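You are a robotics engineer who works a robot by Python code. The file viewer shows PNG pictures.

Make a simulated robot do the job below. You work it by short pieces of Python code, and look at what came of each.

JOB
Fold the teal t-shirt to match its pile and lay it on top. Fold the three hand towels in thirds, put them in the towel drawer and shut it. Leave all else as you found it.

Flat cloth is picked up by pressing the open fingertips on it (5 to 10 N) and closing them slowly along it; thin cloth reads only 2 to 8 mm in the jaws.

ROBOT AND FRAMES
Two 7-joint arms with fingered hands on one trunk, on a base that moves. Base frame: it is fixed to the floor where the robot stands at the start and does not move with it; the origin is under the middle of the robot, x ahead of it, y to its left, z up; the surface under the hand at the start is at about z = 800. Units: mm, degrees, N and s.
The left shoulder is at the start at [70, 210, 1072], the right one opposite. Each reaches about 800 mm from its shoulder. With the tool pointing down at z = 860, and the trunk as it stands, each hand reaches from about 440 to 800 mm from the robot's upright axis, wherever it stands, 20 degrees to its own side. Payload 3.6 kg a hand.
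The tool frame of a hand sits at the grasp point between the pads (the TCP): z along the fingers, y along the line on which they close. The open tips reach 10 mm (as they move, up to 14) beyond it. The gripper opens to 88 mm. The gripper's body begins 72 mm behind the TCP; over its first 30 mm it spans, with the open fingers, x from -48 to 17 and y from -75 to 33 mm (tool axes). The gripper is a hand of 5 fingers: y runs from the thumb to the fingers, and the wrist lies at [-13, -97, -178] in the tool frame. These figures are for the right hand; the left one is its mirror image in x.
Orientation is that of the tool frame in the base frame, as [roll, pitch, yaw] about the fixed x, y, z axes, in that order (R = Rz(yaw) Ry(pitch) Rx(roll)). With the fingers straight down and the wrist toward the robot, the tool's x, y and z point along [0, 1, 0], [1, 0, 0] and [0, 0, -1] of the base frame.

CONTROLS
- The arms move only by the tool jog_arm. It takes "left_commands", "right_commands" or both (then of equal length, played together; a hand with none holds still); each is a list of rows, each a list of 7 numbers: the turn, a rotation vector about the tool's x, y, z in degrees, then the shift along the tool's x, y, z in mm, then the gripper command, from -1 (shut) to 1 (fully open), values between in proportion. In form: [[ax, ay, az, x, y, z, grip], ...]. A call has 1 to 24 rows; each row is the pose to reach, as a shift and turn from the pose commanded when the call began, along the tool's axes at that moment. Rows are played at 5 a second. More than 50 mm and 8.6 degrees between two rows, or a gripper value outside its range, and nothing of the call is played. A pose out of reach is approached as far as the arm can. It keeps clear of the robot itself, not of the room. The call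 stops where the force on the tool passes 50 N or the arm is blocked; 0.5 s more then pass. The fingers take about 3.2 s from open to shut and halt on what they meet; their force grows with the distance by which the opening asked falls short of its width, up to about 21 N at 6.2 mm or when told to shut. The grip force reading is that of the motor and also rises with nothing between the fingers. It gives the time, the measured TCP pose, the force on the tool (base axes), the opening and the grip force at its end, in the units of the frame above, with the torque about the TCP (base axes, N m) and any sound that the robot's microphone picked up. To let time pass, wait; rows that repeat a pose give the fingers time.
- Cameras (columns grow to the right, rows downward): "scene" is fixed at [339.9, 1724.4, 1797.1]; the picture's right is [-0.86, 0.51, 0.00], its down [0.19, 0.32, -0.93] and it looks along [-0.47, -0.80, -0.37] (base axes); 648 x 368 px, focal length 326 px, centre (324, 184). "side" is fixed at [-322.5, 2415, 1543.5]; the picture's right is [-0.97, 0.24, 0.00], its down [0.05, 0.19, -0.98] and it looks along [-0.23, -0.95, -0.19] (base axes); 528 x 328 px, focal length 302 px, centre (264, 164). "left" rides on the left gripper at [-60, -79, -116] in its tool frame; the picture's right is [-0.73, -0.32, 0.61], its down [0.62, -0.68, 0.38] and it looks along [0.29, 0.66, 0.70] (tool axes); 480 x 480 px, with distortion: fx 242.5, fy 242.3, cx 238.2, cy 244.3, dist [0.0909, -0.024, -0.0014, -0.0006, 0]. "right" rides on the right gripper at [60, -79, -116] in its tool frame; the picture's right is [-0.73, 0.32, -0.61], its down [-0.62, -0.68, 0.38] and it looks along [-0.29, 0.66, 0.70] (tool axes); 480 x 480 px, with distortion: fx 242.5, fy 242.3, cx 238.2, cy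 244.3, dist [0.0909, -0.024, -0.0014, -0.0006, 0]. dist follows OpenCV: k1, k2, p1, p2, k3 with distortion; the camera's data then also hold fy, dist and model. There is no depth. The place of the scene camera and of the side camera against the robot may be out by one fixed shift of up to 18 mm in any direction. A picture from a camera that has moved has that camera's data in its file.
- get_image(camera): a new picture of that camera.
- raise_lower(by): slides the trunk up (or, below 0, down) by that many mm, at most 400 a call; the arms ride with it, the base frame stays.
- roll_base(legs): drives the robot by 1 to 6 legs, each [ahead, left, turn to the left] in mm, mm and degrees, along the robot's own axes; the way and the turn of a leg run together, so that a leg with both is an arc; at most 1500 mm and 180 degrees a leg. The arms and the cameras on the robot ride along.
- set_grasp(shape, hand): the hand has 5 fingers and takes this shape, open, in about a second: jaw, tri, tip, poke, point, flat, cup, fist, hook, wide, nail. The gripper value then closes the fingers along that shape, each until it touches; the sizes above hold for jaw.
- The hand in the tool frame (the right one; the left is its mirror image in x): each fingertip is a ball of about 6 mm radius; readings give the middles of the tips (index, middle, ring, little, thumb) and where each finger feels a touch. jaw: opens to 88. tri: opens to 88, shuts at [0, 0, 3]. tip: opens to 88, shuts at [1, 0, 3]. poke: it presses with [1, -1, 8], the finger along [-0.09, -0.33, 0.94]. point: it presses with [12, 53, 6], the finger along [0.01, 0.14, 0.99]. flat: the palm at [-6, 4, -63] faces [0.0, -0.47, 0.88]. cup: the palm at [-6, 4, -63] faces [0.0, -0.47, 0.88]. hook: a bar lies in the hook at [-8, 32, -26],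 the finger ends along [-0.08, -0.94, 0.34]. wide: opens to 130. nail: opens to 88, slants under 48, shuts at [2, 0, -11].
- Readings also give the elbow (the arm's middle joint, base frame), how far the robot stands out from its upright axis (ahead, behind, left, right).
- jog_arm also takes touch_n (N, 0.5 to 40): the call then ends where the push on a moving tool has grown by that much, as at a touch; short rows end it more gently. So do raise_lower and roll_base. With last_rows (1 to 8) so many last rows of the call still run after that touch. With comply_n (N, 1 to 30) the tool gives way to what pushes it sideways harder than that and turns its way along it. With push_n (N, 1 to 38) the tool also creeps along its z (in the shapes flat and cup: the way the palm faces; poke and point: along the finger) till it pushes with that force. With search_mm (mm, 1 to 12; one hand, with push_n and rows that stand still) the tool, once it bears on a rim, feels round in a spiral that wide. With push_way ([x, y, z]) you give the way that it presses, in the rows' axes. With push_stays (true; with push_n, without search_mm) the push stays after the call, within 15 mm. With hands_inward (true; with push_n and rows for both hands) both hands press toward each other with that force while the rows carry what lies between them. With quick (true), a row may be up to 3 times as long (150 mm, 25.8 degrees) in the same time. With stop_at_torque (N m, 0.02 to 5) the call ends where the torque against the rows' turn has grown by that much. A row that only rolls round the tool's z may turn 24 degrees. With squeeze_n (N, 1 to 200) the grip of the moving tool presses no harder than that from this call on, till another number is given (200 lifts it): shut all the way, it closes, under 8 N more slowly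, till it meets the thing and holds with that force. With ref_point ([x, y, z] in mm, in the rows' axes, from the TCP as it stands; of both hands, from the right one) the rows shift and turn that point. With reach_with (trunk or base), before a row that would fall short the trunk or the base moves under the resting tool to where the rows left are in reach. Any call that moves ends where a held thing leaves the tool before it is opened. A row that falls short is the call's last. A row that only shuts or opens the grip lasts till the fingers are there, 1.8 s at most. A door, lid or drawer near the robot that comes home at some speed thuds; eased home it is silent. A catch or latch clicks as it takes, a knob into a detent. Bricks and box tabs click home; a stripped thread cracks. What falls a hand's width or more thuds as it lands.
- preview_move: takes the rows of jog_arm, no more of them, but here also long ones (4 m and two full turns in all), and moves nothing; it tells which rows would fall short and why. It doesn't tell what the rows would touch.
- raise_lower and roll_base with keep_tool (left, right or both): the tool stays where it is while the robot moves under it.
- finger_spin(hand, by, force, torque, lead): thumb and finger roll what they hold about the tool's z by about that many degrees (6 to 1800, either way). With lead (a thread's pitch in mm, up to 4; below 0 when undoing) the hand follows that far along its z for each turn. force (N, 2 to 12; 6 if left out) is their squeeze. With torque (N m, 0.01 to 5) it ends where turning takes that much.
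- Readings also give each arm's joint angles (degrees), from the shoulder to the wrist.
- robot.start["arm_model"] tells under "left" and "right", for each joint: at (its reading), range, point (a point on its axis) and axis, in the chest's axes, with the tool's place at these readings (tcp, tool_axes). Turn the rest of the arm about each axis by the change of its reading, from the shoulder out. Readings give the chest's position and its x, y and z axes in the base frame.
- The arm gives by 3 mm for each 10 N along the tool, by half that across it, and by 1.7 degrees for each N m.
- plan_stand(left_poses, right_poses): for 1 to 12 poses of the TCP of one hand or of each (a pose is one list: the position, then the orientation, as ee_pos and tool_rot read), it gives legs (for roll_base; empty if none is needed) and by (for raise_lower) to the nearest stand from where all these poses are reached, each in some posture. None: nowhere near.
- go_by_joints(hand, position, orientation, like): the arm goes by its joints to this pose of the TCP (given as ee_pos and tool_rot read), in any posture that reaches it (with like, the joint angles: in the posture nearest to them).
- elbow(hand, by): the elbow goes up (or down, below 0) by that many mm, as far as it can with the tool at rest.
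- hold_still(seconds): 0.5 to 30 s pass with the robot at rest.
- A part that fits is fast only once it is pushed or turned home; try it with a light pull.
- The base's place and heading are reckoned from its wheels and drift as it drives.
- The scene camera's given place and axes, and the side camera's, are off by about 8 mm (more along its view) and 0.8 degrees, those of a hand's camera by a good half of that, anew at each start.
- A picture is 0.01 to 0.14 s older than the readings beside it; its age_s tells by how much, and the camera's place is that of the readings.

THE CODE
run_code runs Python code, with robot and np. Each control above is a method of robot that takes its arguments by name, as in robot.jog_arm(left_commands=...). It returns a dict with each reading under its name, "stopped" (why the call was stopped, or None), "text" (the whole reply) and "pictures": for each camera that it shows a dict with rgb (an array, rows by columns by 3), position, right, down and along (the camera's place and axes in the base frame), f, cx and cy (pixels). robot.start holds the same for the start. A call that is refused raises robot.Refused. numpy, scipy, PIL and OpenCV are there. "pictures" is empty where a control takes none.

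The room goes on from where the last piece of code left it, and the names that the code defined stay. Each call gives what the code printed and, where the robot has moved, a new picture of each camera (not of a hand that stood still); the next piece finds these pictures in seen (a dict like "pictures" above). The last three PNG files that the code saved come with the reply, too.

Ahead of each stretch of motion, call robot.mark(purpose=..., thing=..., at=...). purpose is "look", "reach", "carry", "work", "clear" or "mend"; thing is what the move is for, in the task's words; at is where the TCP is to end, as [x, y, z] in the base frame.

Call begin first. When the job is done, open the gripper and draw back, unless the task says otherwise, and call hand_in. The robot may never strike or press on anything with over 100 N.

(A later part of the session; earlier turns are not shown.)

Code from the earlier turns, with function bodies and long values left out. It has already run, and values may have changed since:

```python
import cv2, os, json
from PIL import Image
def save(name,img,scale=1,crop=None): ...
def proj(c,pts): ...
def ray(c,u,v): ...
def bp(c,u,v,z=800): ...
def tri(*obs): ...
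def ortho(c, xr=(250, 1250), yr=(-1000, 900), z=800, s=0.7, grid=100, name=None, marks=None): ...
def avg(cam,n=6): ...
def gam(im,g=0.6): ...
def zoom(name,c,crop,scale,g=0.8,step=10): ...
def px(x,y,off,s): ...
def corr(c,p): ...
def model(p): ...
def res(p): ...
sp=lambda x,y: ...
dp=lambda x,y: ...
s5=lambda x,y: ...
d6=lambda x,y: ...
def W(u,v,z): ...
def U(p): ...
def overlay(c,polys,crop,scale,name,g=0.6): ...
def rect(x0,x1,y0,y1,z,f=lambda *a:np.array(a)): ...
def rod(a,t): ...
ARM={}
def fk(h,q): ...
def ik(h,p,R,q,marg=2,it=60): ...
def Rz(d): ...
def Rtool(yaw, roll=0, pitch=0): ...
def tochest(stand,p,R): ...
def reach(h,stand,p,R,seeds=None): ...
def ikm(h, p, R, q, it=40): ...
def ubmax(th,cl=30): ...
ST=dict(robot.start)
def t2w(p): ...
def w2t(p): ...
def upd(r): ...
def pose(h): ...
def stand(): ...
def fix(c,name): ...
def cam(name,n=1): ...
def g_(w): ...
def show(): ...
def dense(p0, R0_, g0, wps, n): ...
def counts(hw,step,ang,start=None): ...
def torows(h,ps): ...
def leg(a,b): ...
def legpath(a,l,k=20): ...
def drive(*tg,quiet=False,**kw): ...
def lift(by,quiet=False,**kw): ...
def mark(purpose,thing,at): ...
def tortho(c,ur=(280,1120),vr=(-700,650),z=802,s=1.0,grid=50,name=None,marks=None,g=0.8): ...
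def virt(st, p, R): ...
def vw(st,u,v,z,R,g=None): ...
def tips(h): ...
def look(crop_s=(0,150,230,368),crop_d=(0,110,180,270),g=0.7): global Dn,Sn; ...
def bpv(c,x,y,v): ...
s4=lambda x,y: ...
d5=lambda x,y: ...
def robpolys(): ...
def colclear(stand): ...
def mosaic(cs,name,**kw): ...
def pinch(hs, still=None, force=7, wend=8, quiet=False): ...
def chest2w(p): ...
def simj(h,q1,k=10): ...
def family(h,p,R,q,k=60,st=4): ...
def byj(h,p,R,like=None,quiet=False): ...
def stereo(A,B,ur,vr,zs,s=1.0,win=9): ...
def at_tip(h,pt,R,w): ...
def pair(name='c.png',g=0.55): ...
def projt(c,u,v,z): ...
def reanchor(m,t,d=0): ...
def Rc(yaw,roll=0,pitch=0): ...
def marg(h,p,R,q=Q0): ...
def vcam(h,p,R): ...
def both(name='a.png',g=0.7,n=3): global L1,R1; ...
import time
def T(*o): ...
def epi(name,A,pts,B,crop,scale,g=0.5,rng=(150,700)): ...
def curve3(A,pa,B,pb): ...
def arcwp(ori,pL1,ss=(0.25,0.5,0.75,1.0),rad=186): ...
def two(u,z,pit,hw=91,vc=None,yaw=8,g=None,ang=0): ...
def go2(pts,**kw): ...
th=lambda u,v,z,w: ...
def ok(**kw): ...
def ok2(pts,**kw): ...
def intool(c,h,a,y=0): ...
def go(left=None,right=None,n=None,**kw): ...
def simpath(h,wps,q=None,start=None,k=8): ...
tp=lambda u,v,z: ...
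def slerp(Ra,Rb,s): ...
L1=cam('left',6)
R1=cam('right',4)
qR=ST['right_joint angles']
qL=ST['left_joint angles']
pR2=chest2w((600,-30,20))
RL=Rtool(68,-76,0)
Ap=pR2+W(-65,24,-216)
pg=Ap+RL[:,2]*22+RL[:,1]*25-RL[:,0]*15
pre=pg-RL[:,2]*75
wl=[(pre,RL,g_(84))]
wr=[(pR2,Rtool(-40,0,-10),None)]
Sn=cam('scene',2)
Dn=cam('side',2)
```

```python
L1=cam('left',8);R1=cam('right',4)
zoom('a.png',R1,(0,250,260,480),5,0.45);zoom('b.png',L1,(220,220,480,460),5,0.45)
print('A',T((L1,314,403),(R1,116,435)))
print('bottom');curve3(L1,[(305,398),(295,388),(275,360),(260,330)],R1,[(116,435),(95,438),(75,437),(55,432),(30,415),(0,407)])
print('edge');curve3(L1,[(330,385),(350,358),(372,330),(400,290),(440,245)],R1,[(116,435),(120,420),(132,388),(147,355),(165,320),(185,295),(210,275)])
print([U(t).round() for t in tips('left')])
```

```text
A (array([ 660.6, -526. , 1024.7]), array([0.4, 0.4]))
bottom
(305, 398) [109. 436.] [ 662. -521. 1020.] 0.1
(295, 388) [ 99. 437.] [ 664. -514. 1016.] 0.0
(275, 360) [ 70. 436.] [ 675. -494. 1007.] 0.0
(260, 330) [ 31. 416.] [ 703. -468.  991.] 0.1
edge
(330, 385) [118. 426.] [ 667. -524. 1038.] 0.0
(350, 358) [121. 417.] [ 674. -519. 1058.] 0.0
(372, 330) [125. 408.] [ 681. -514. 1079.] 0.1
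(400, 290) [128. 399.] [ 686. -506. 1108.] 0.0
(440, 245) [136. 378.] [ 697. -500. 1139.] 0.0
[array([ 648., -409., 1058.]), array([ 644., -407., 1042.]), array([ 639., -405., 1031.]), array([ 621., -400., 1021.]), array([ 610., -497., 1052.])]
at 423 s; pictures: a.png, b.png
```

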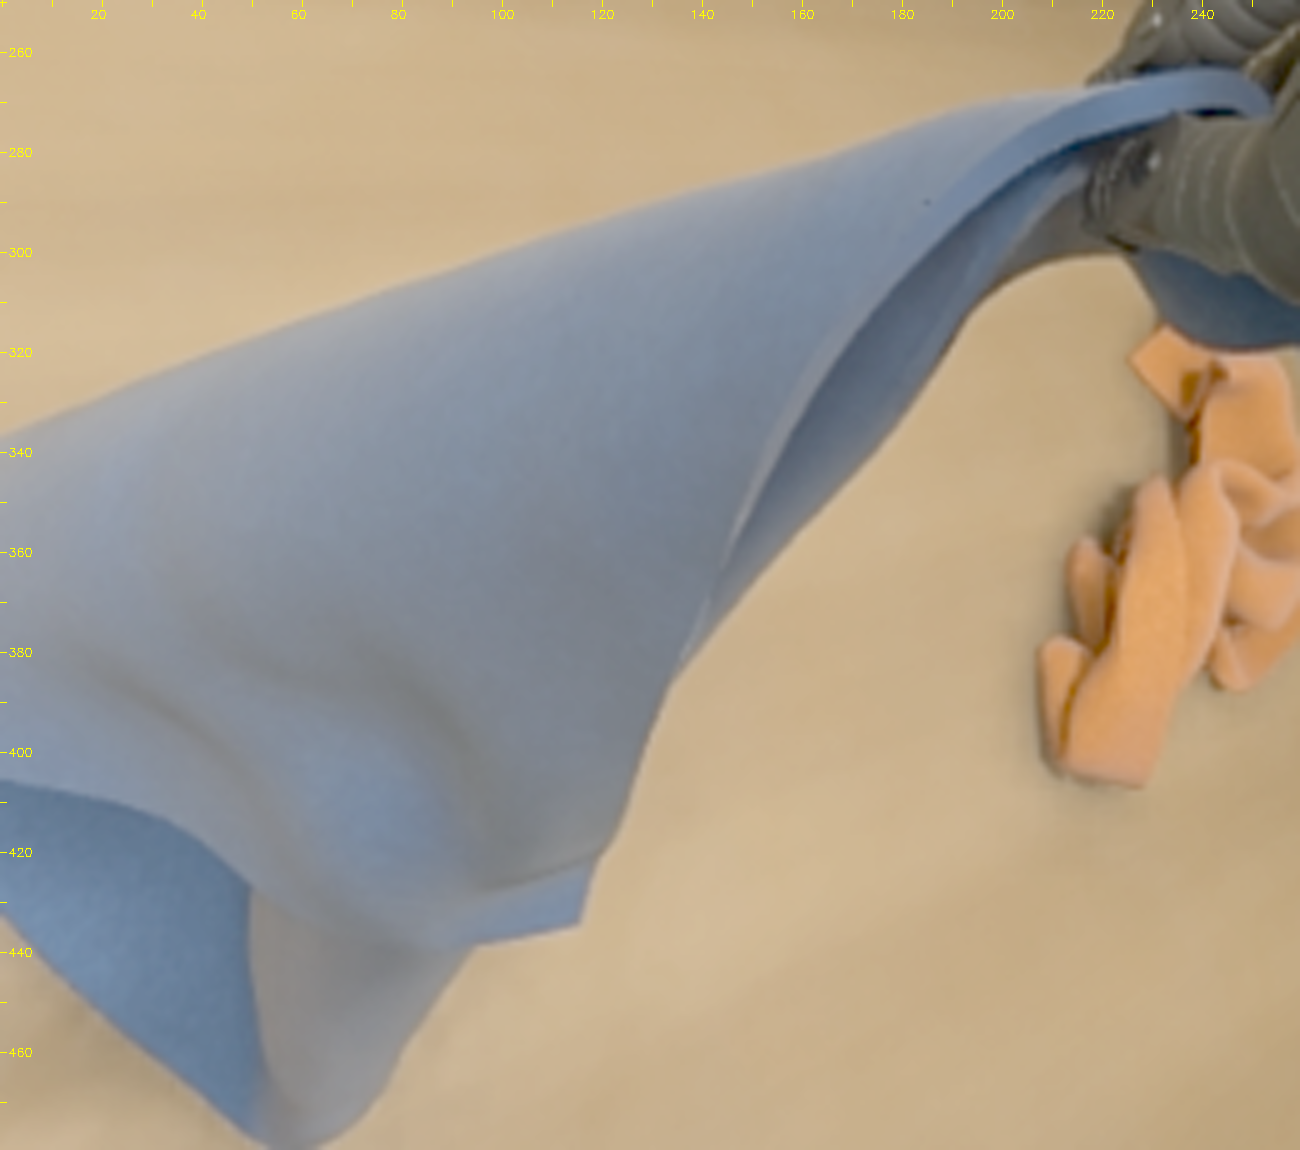

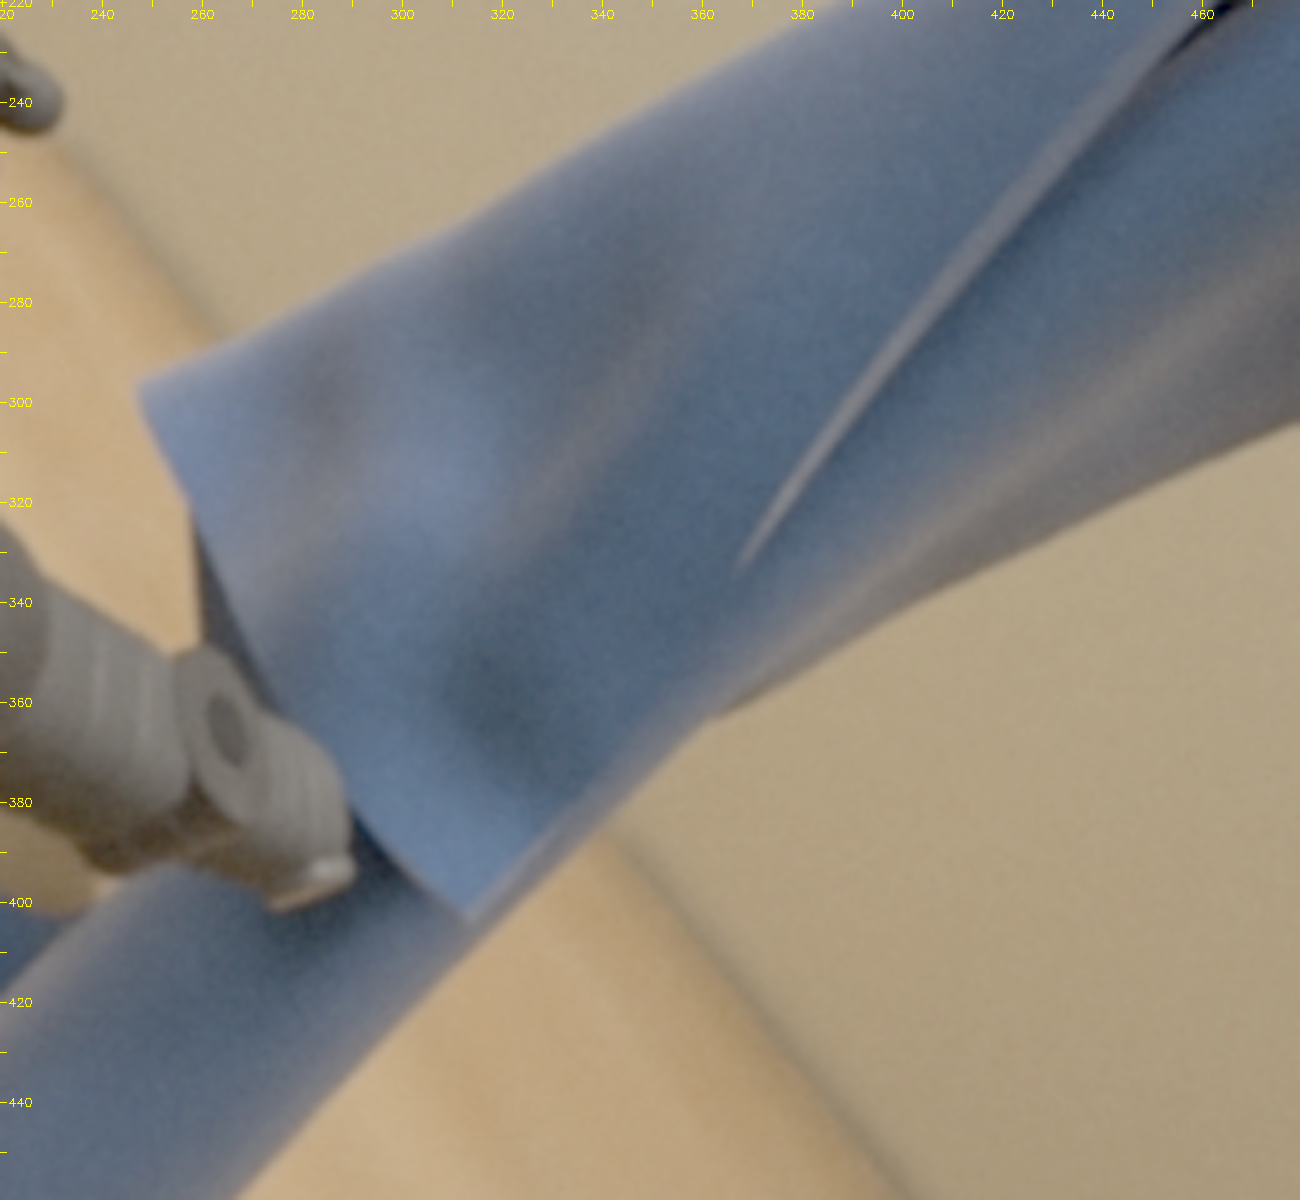

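```python
both('c.png',0.7,3)
look()
show()
for h in('left','right'):print(h,U(pose(h)[0]).round(),[U(t).round().tolist() for t in tips(h)])
print(stand())
```

```text
t 422.3 stopped None stand [ 126.4 -488.6    0.2 1221.3]
left [ 626.1 -451.5 1052.4] yaw 68 z [0.9, -0.36, -0.24] F [2.9 1.4 0.7] w 79.8 gf 0.0 q [10, 2, -46, 124, -56, -81, 129]
right [ 726.5 -517.4 1240.2] yaw -40 z [0.13, -0.11, -0.98] F [-0.  -0.4 -0.6] w 0.0 gf 21.7 q [138, -5, -131, 70, 103, -81, 98]
left [ 626. -451. 1052.] [[648.0, -409.0, 1058.0], [644.0, -407.0, 1042.0], [639.0, -405.0, 1031.0], [621.0, -400.0, 1021.0], [610.0, -497.0, 1052.0]]
right [ 726. -517. 1240.] [[734.0, -516.0, 1237.0], [721.0, -527.0, 1237.0], [711.0, -534.0, 1240.0], [702.0, -543.0, 1250.0], [724.0, -515.0, 1236.0]]
[ 126.4 -488.6    0.2 1221.3]
at 423 s; pictures: c.png, a.png, b.png
```

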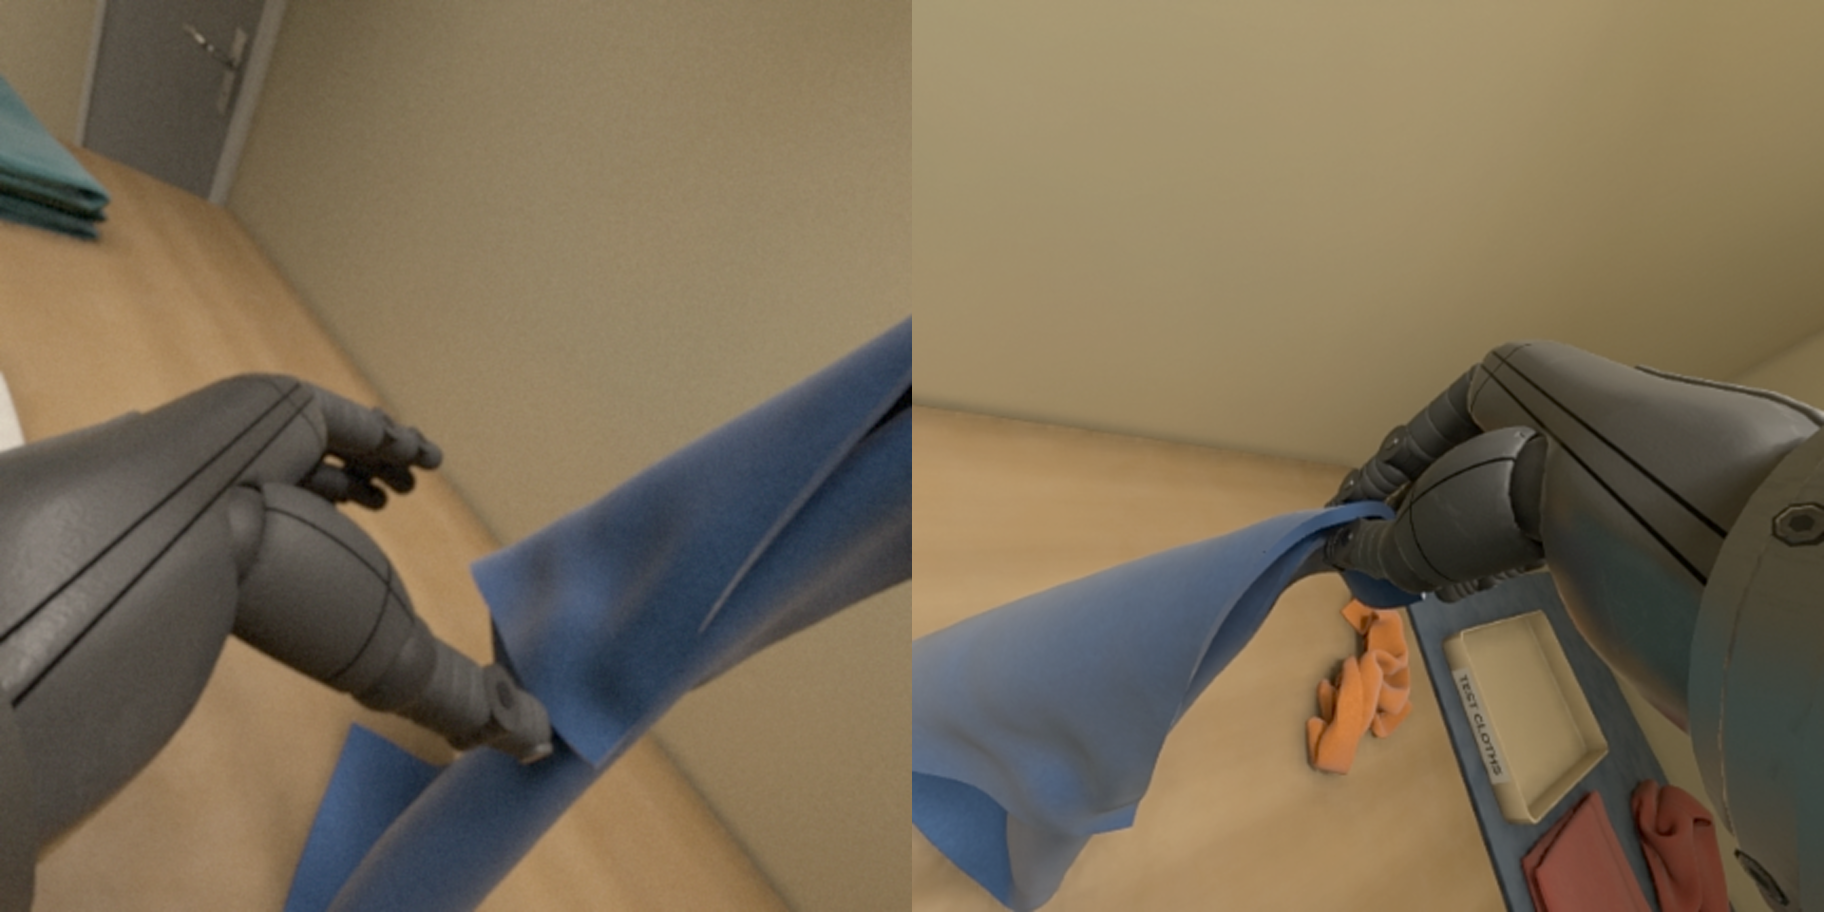

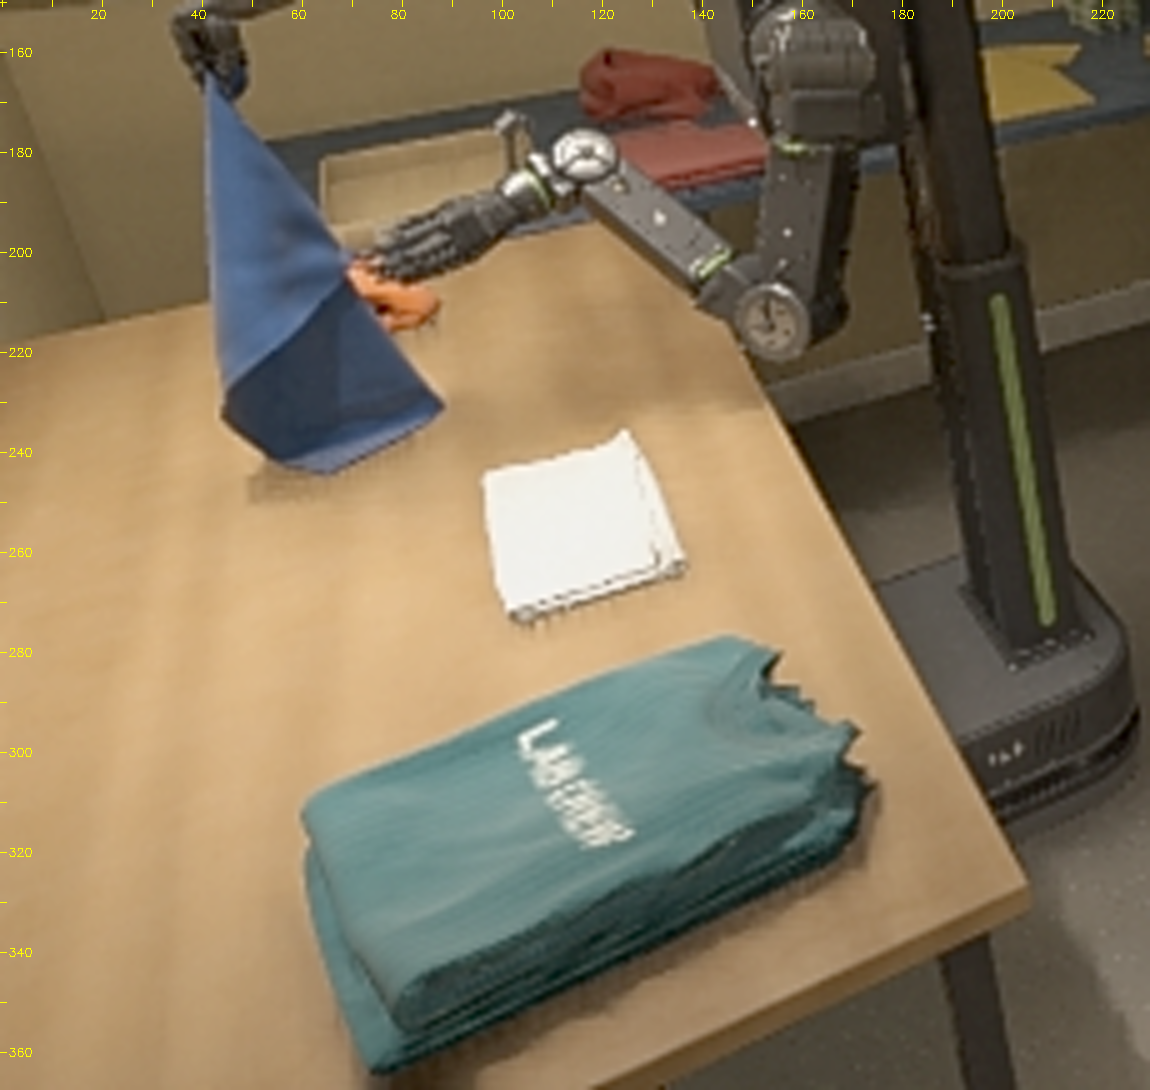

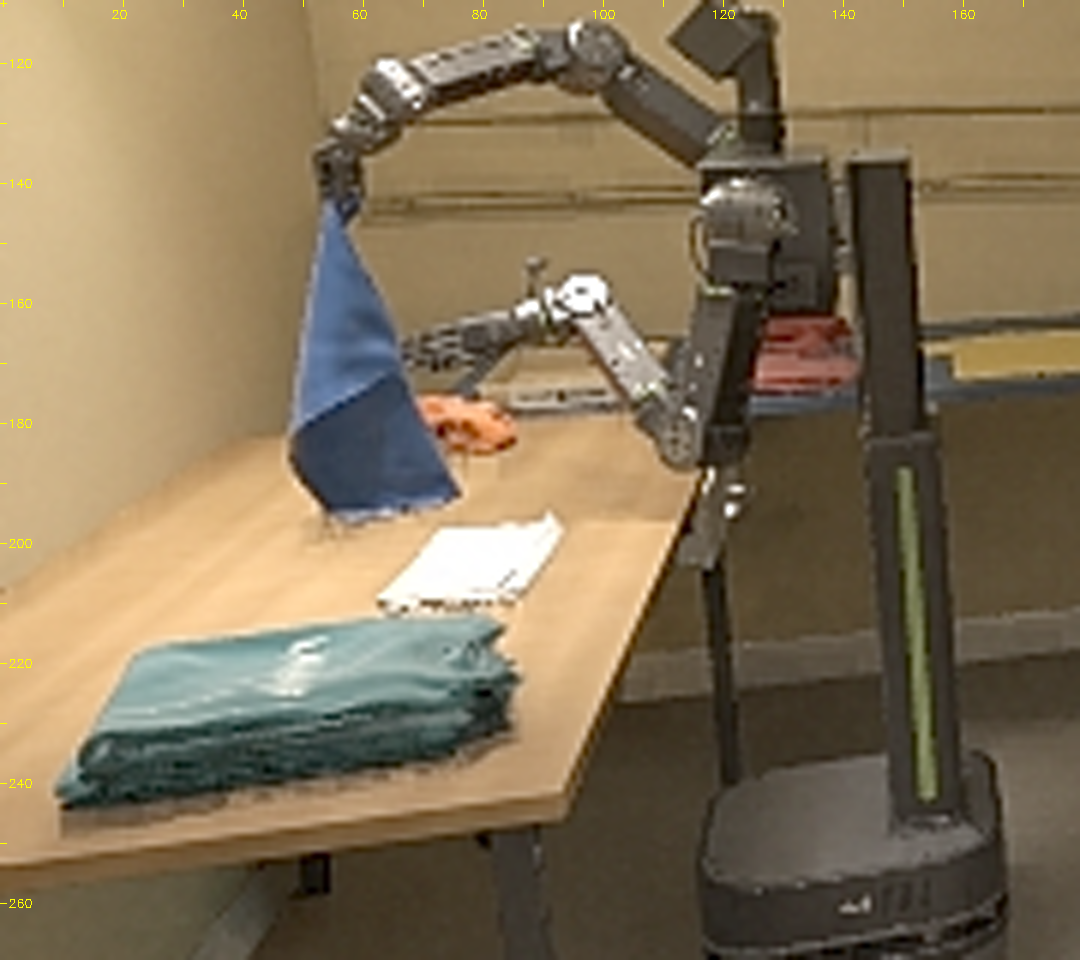

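```python
qL=np.array(ST['left_joint angles'],float);qR=np.array(ST['right_joint angles'],float)
qRm=qR.copy()
def maxyaw(p,roll,pit,q,y0,step=5,mm=2):
    best=None
    for y in range(y0,130,step):
        m,q2=marg('left',p,Rc(y,roll,pit),q)
        if m<mm:
            if best is not None or y>y0+10:break
            continue
        best=y;q=q2
    return best,q.round()
t0=time.time()
for p in [(540,0,-190),(540,0,-280),(540,100,-190),(540,100,-280),(600,100,-200)]:
    print(p,[(r,maxyaw(p,r,0,qL,55)[0]) for r in(-76,-90,-105)])
print(time.time()-t0)
# right hand, mirrored into the left model
print(qR,ARM['right']['q0'],ARM['left']['q0'])
for p in [(600,30,20),(600,30,-70),(600,-70,20),(600,-70,-70),(550,0,50),(550,-70,-30)]:
    print(p,[(pt,maxyaw(p,0,pt,qR,25)[0]) for pt in(-10,-25)])
```

```text
(540, 0, -190) [(-76, 85), (-90, 90), (-105, None)]
(540, 0, -280) [(-76, 90), (-90, 65), (-105, None)]
(540, 100, -190) [(-76, 95), (-90, 105), (-105, 55)]
(540, 100, -280) [(-76, 100), (-90, 75), (-105, 100)]
(600, 100, -200) [(-76, 100), (-90, 105), (-105, None)]
2.854184865951538
[ 137.5   -4.7 -131.    69.5  103.3  -81.    97.5] [-57.3  72.3  84.3 121.5  85.9 -81.   14. ] [ 132.9    5.9 -115.8   71.6  104.4  -68.3   61.8]
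(600, 30, 20) [(-10, 45), (-25, 45)]
(600, 30, -70) [(-10, 50), (-25, 45)]
(600, -70, 20) [(-10, 30), (-25, 30)]
(600, -70, -70) [(-10, 35), (-25, 30)]
(550, 0, 50) [(-10, 40), (-25, 40)]
(550, -70, -30) [(-10, 35), (-25, 30)]
at 423 s; pictures: none, as the robot has not moved
```

```python
for p in [(540,20,-110),(560,40,-110),(560,40,-180)]:
    print(p,[(r,maxyaw(p,r,0,qL,55)[0]) for r in(-66,-76,-90,-100)])
for z in(1305,):
  for y in(-40,-44):
    print(z,y,ok(right=[(W(726,-517,z),Rtool(y,0,-10),None)]))
for y in(75,80,85):
  for r in(-76,-88):
    print(y,r,ok(left=[(W(626,-462,1112),Rtool(y,r,0),None)]),ok(left=[(W(626,-462,1052),Rtool(y,r,0),None)]))
```

```text
(540, 20, -110) [(-66, 65), (-76, 75), (-90, 85), (-100, 90)]
(560, 40, -110) [(-66, 70), (-76, 80), (-90, 90), (-100, 95)]
(560, 40, -180) [(-66, 80), (-76, 90), (-90, 95), (-100, 85)]
1305 -40 True
1305 -44 True
left hand would fall short: row 2 (row 2: the arm would meet the robot's body; short by 28.0 mm and 3.0 degrees; the last pose is in reach with the trunk moved by -100.0 mm; with reach_with the robot looks for a place from which the rows are in reach)
75 -76 False True
75 -88 True True
left hand would fall short: row 1, 2 (row 1: the arm would meet the robot's body; short by 5.0 mm and 1.0 degrees; the last pose is in reach with the trunk moved by -100.0 mm; with reach_with the robot looks for a place from which the rows are in reach)
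left hand would fall short: row 2 (row 2: the arm would meet the robot's body; short by 3.0 mm and 4.0 degrees; the last pose is in reach with the trunk moved by 50.0 mm; with reach_with the robot looks for a place from which the rows are in reach)
80 -76 False False
left hand would fall short: row 3 (row 3: the arm would meet the robot's body; short by 10.0 mm and 3.0 degrees; the last pose is in reach with the trunk moved by 50.0 mm; with reach_with the robot looks for a place from which the rows are in reach)
80 -88 False True
left hand would fall short: row 2, 3 (row 2: the arm would meet the robot's body; short by 19.0 mm and 5.0 degrees; the last pose is in reach with the trunk moved by -150.0 mm; with reach_with the robot looks for a place from which the rows are in reach)
left hand would fall short: row 3 (row 3: the arm would meet the robot's body; short by 5.0 mm and 8.0 degrees; the last pose is in reach with the trunk moved by 150.0 mm; with reach_with the robot looks for a place from which the rows are in reach)
85 -76 False False
left hand would fall short: row 2, 3 (row 2: the arm would meet the robot's body; short by 5.0 mm and 2.0 degrees; the last pose is in reach with the trunk moved by 100.0 mm; with reach_with the robot looks for a place from which the rows are in reach)
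85 -88 False True
at 423 s; pictures: scene, side
```

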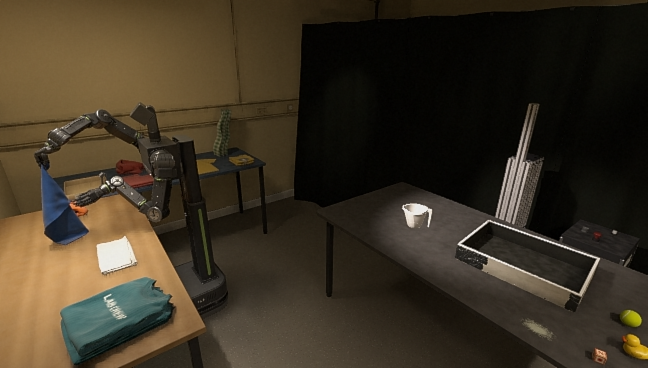

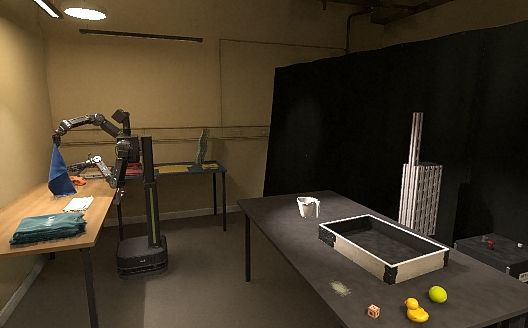

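```python
mark('mend','blue hand towel',W(726,-517,1308))
Lw=[(W(620,-455,1112),Rtool(73,-88,0),g_(70))];Rw=[(W(726,-517,1308),Rtool(-43,0,-10),None)]
if ok(left=Lw,right=Rw):
    go(left=Lw,right=Rw,n=[7])
    both('c.png',0.7,3);look()
```

```text
t 425.3 stopped None stand [ 126.4 -488.6    0.2 1221. ]
left [ 619.9 -456.1 1112. ] yaw 73 z [0.95, -0.3, -0.03] F [3.  2.  0.3] w 72.7 gf 0.1 q [13, -1, -48, 124, -67, -81, 135]
right [ 726.1 -516.3 1308.7] yaw -43 z [0.13, -0.12, -0.98] F [-0.3 -0.2 -0.9] w 0.0 gf 21.1 q [145, -15, -146, 55, 124, -81, 84]
at 428 s; pictures: scene, right, left, side, c.png, a.png, b.png
```

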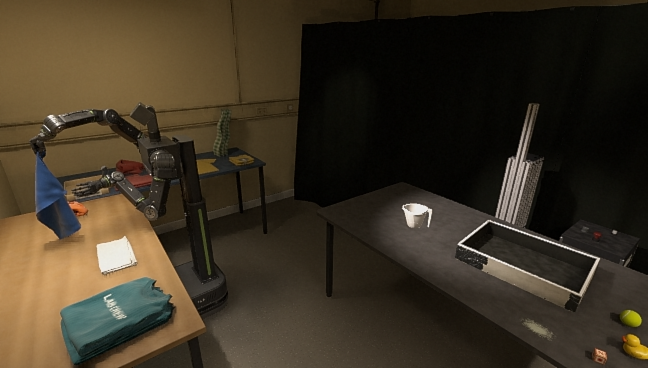

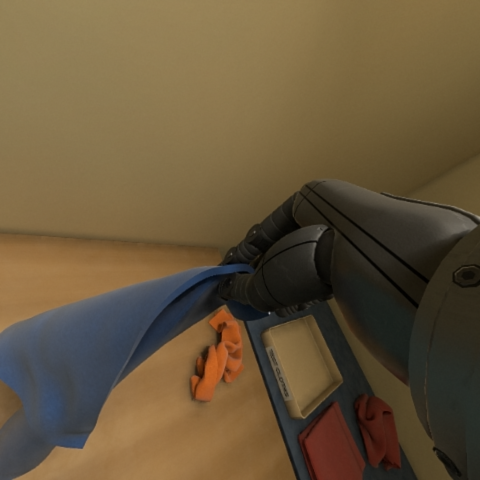

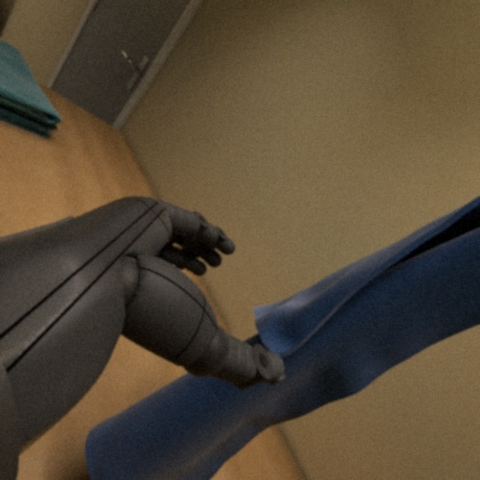

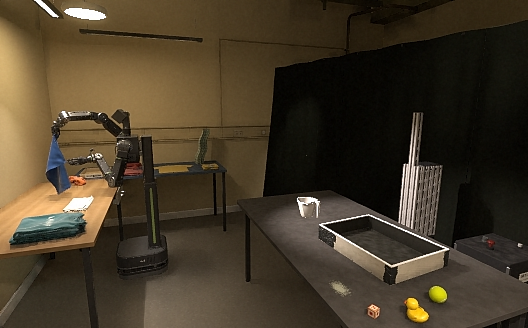

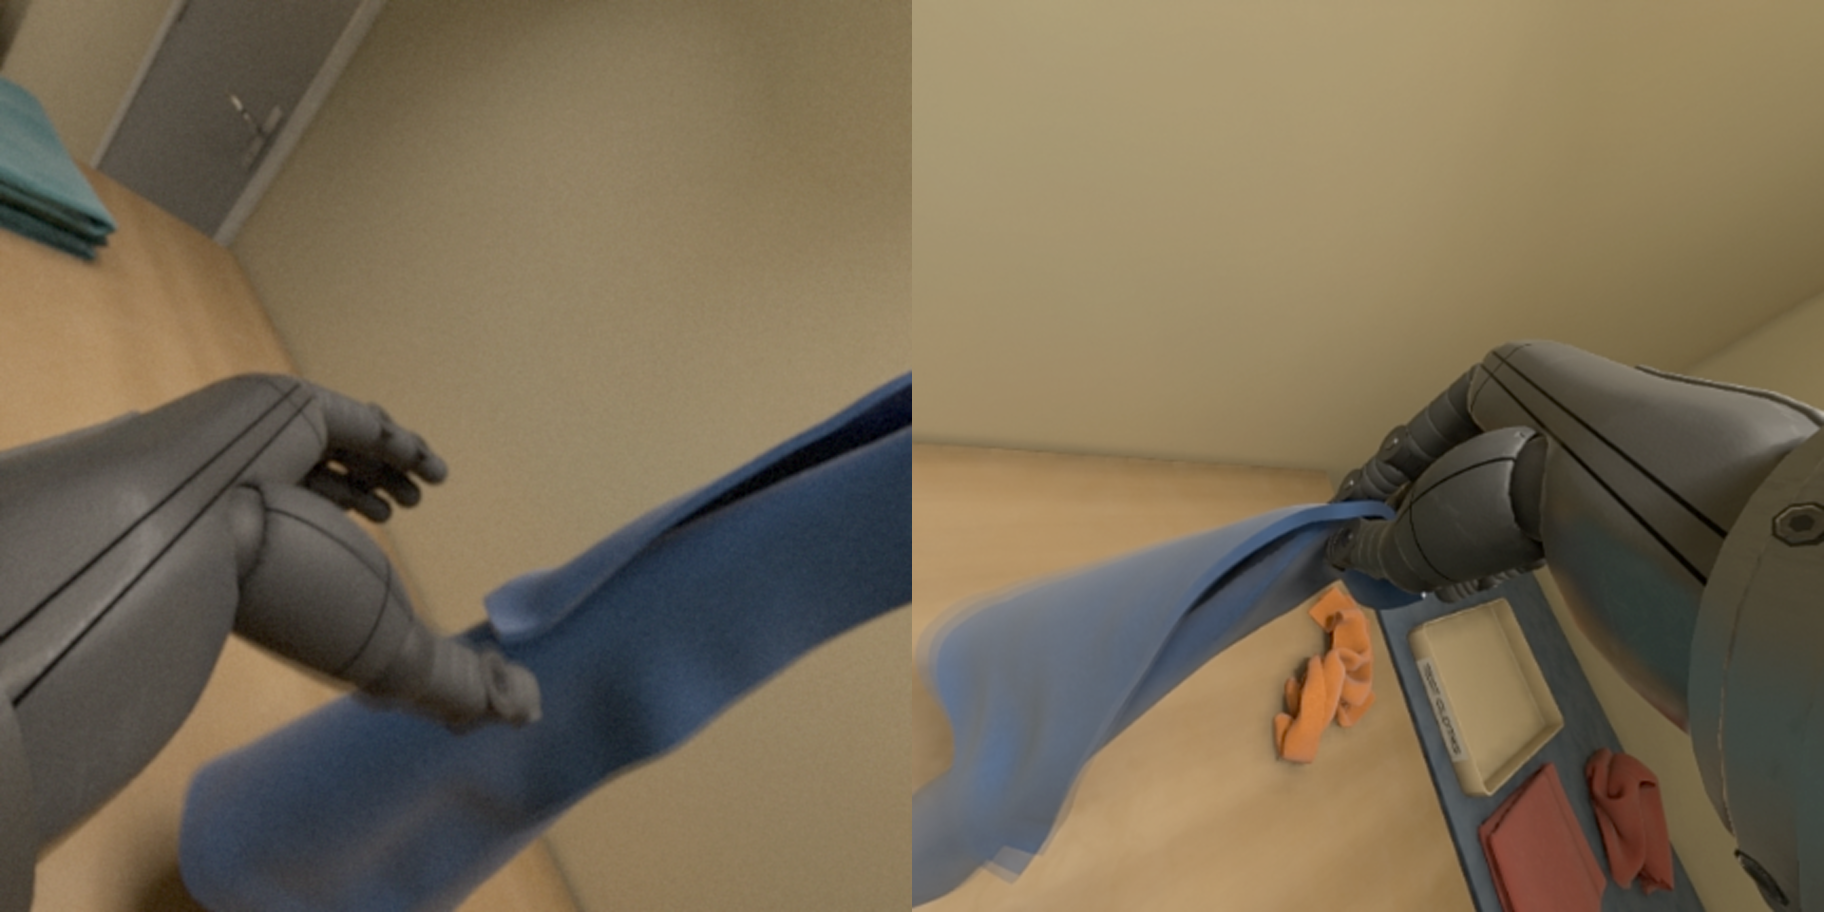

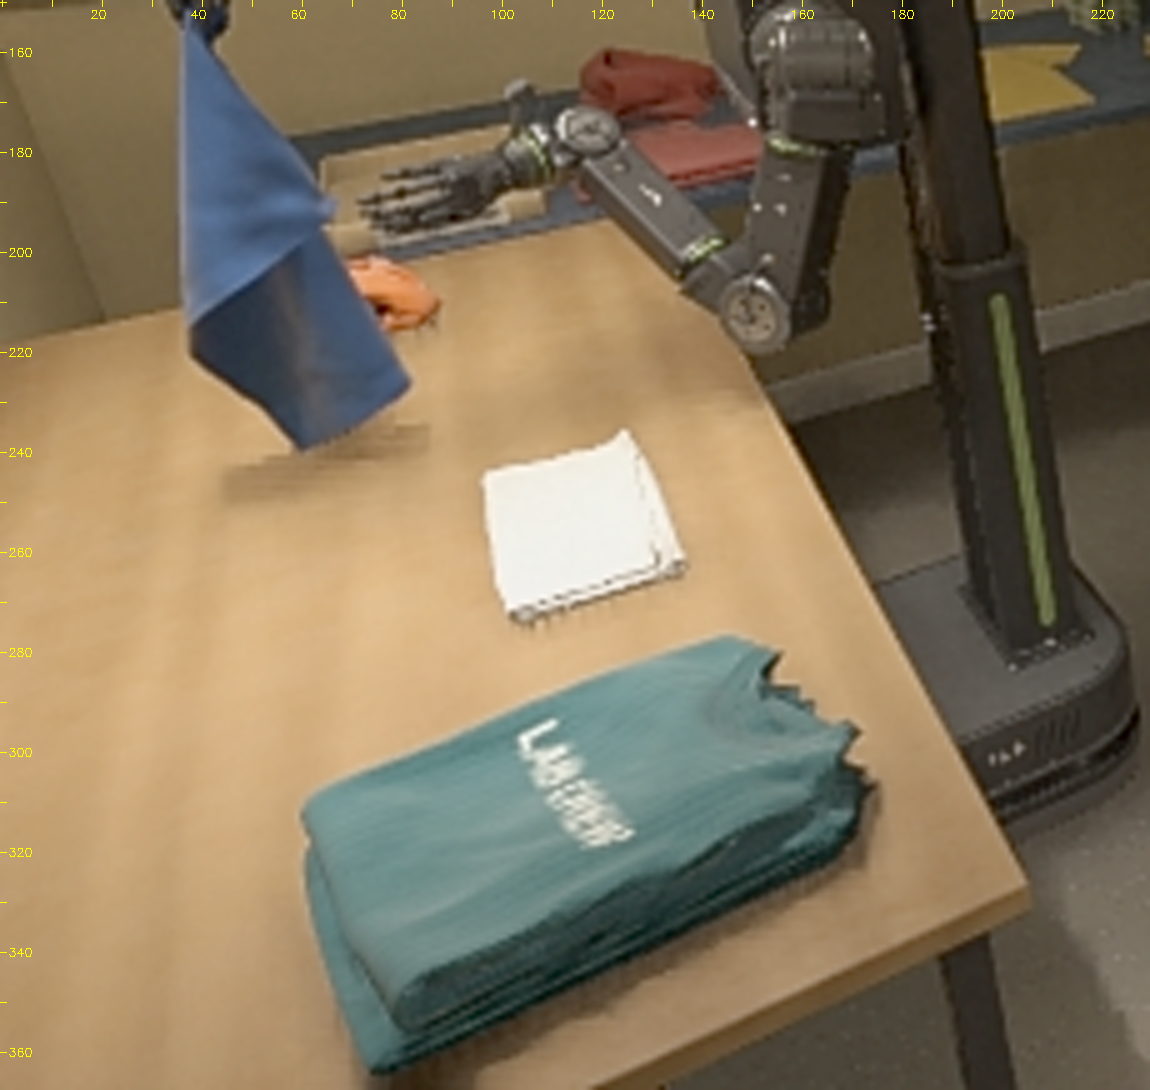

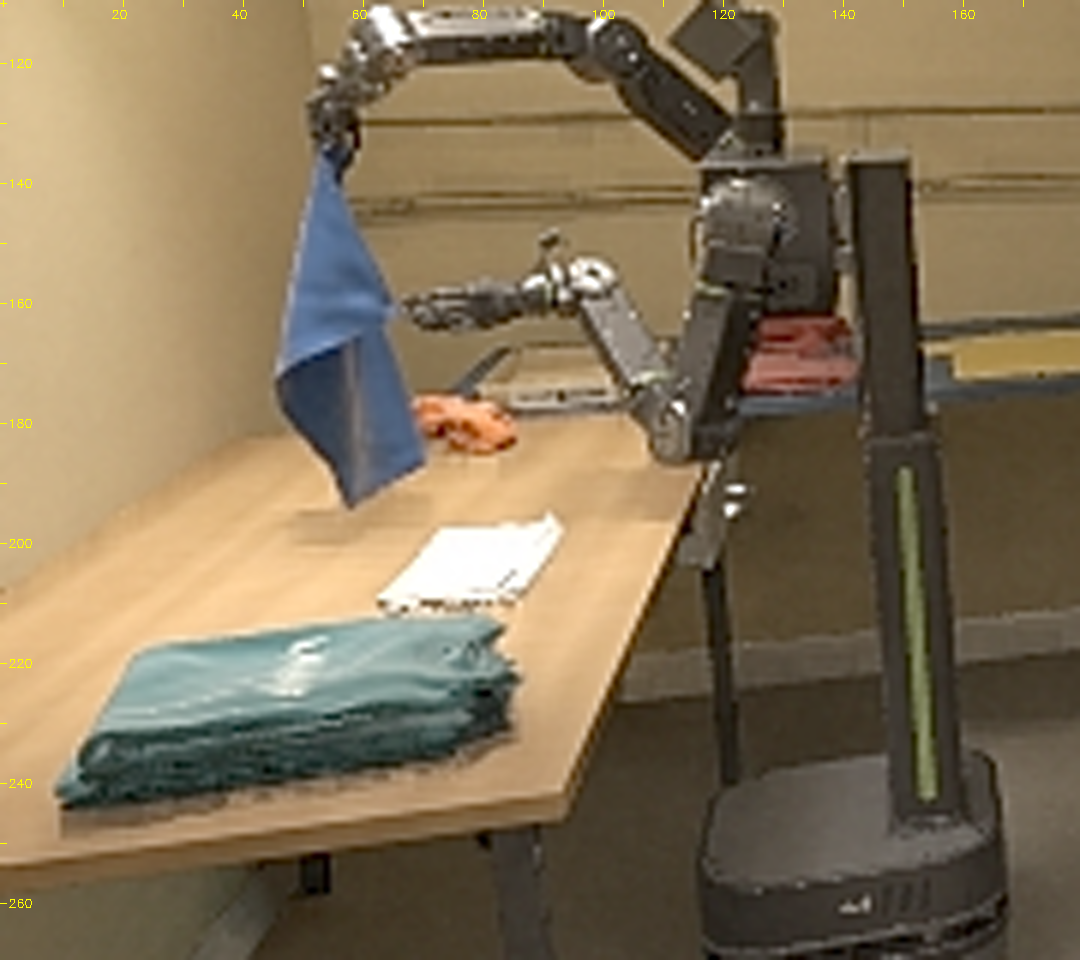

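```python
upd(robot.hold_still(seconds=3))
ims=[]
for i in range(4):
    c=cam('left',1);ims.append(gam(c['rgb'],0.55)[200:480,150:480])
Image.fromarray(cv2.resize(np.vstack([np.hstack(ims[:2]),np.hstack(ims[2:])]),None,fx=2,fy=2,interpolation=cv2.INTER_CUBIC)).save('d.png')
both('c.png',0.6,1)
Sn=cam('scene',1);Dn=cam('side',1)
zoom('a.png',Sn,(20,140,120,250),10,0.7)
```

```text
at 435 s; pictures: scene, side, d.png, c.png, a.png
```

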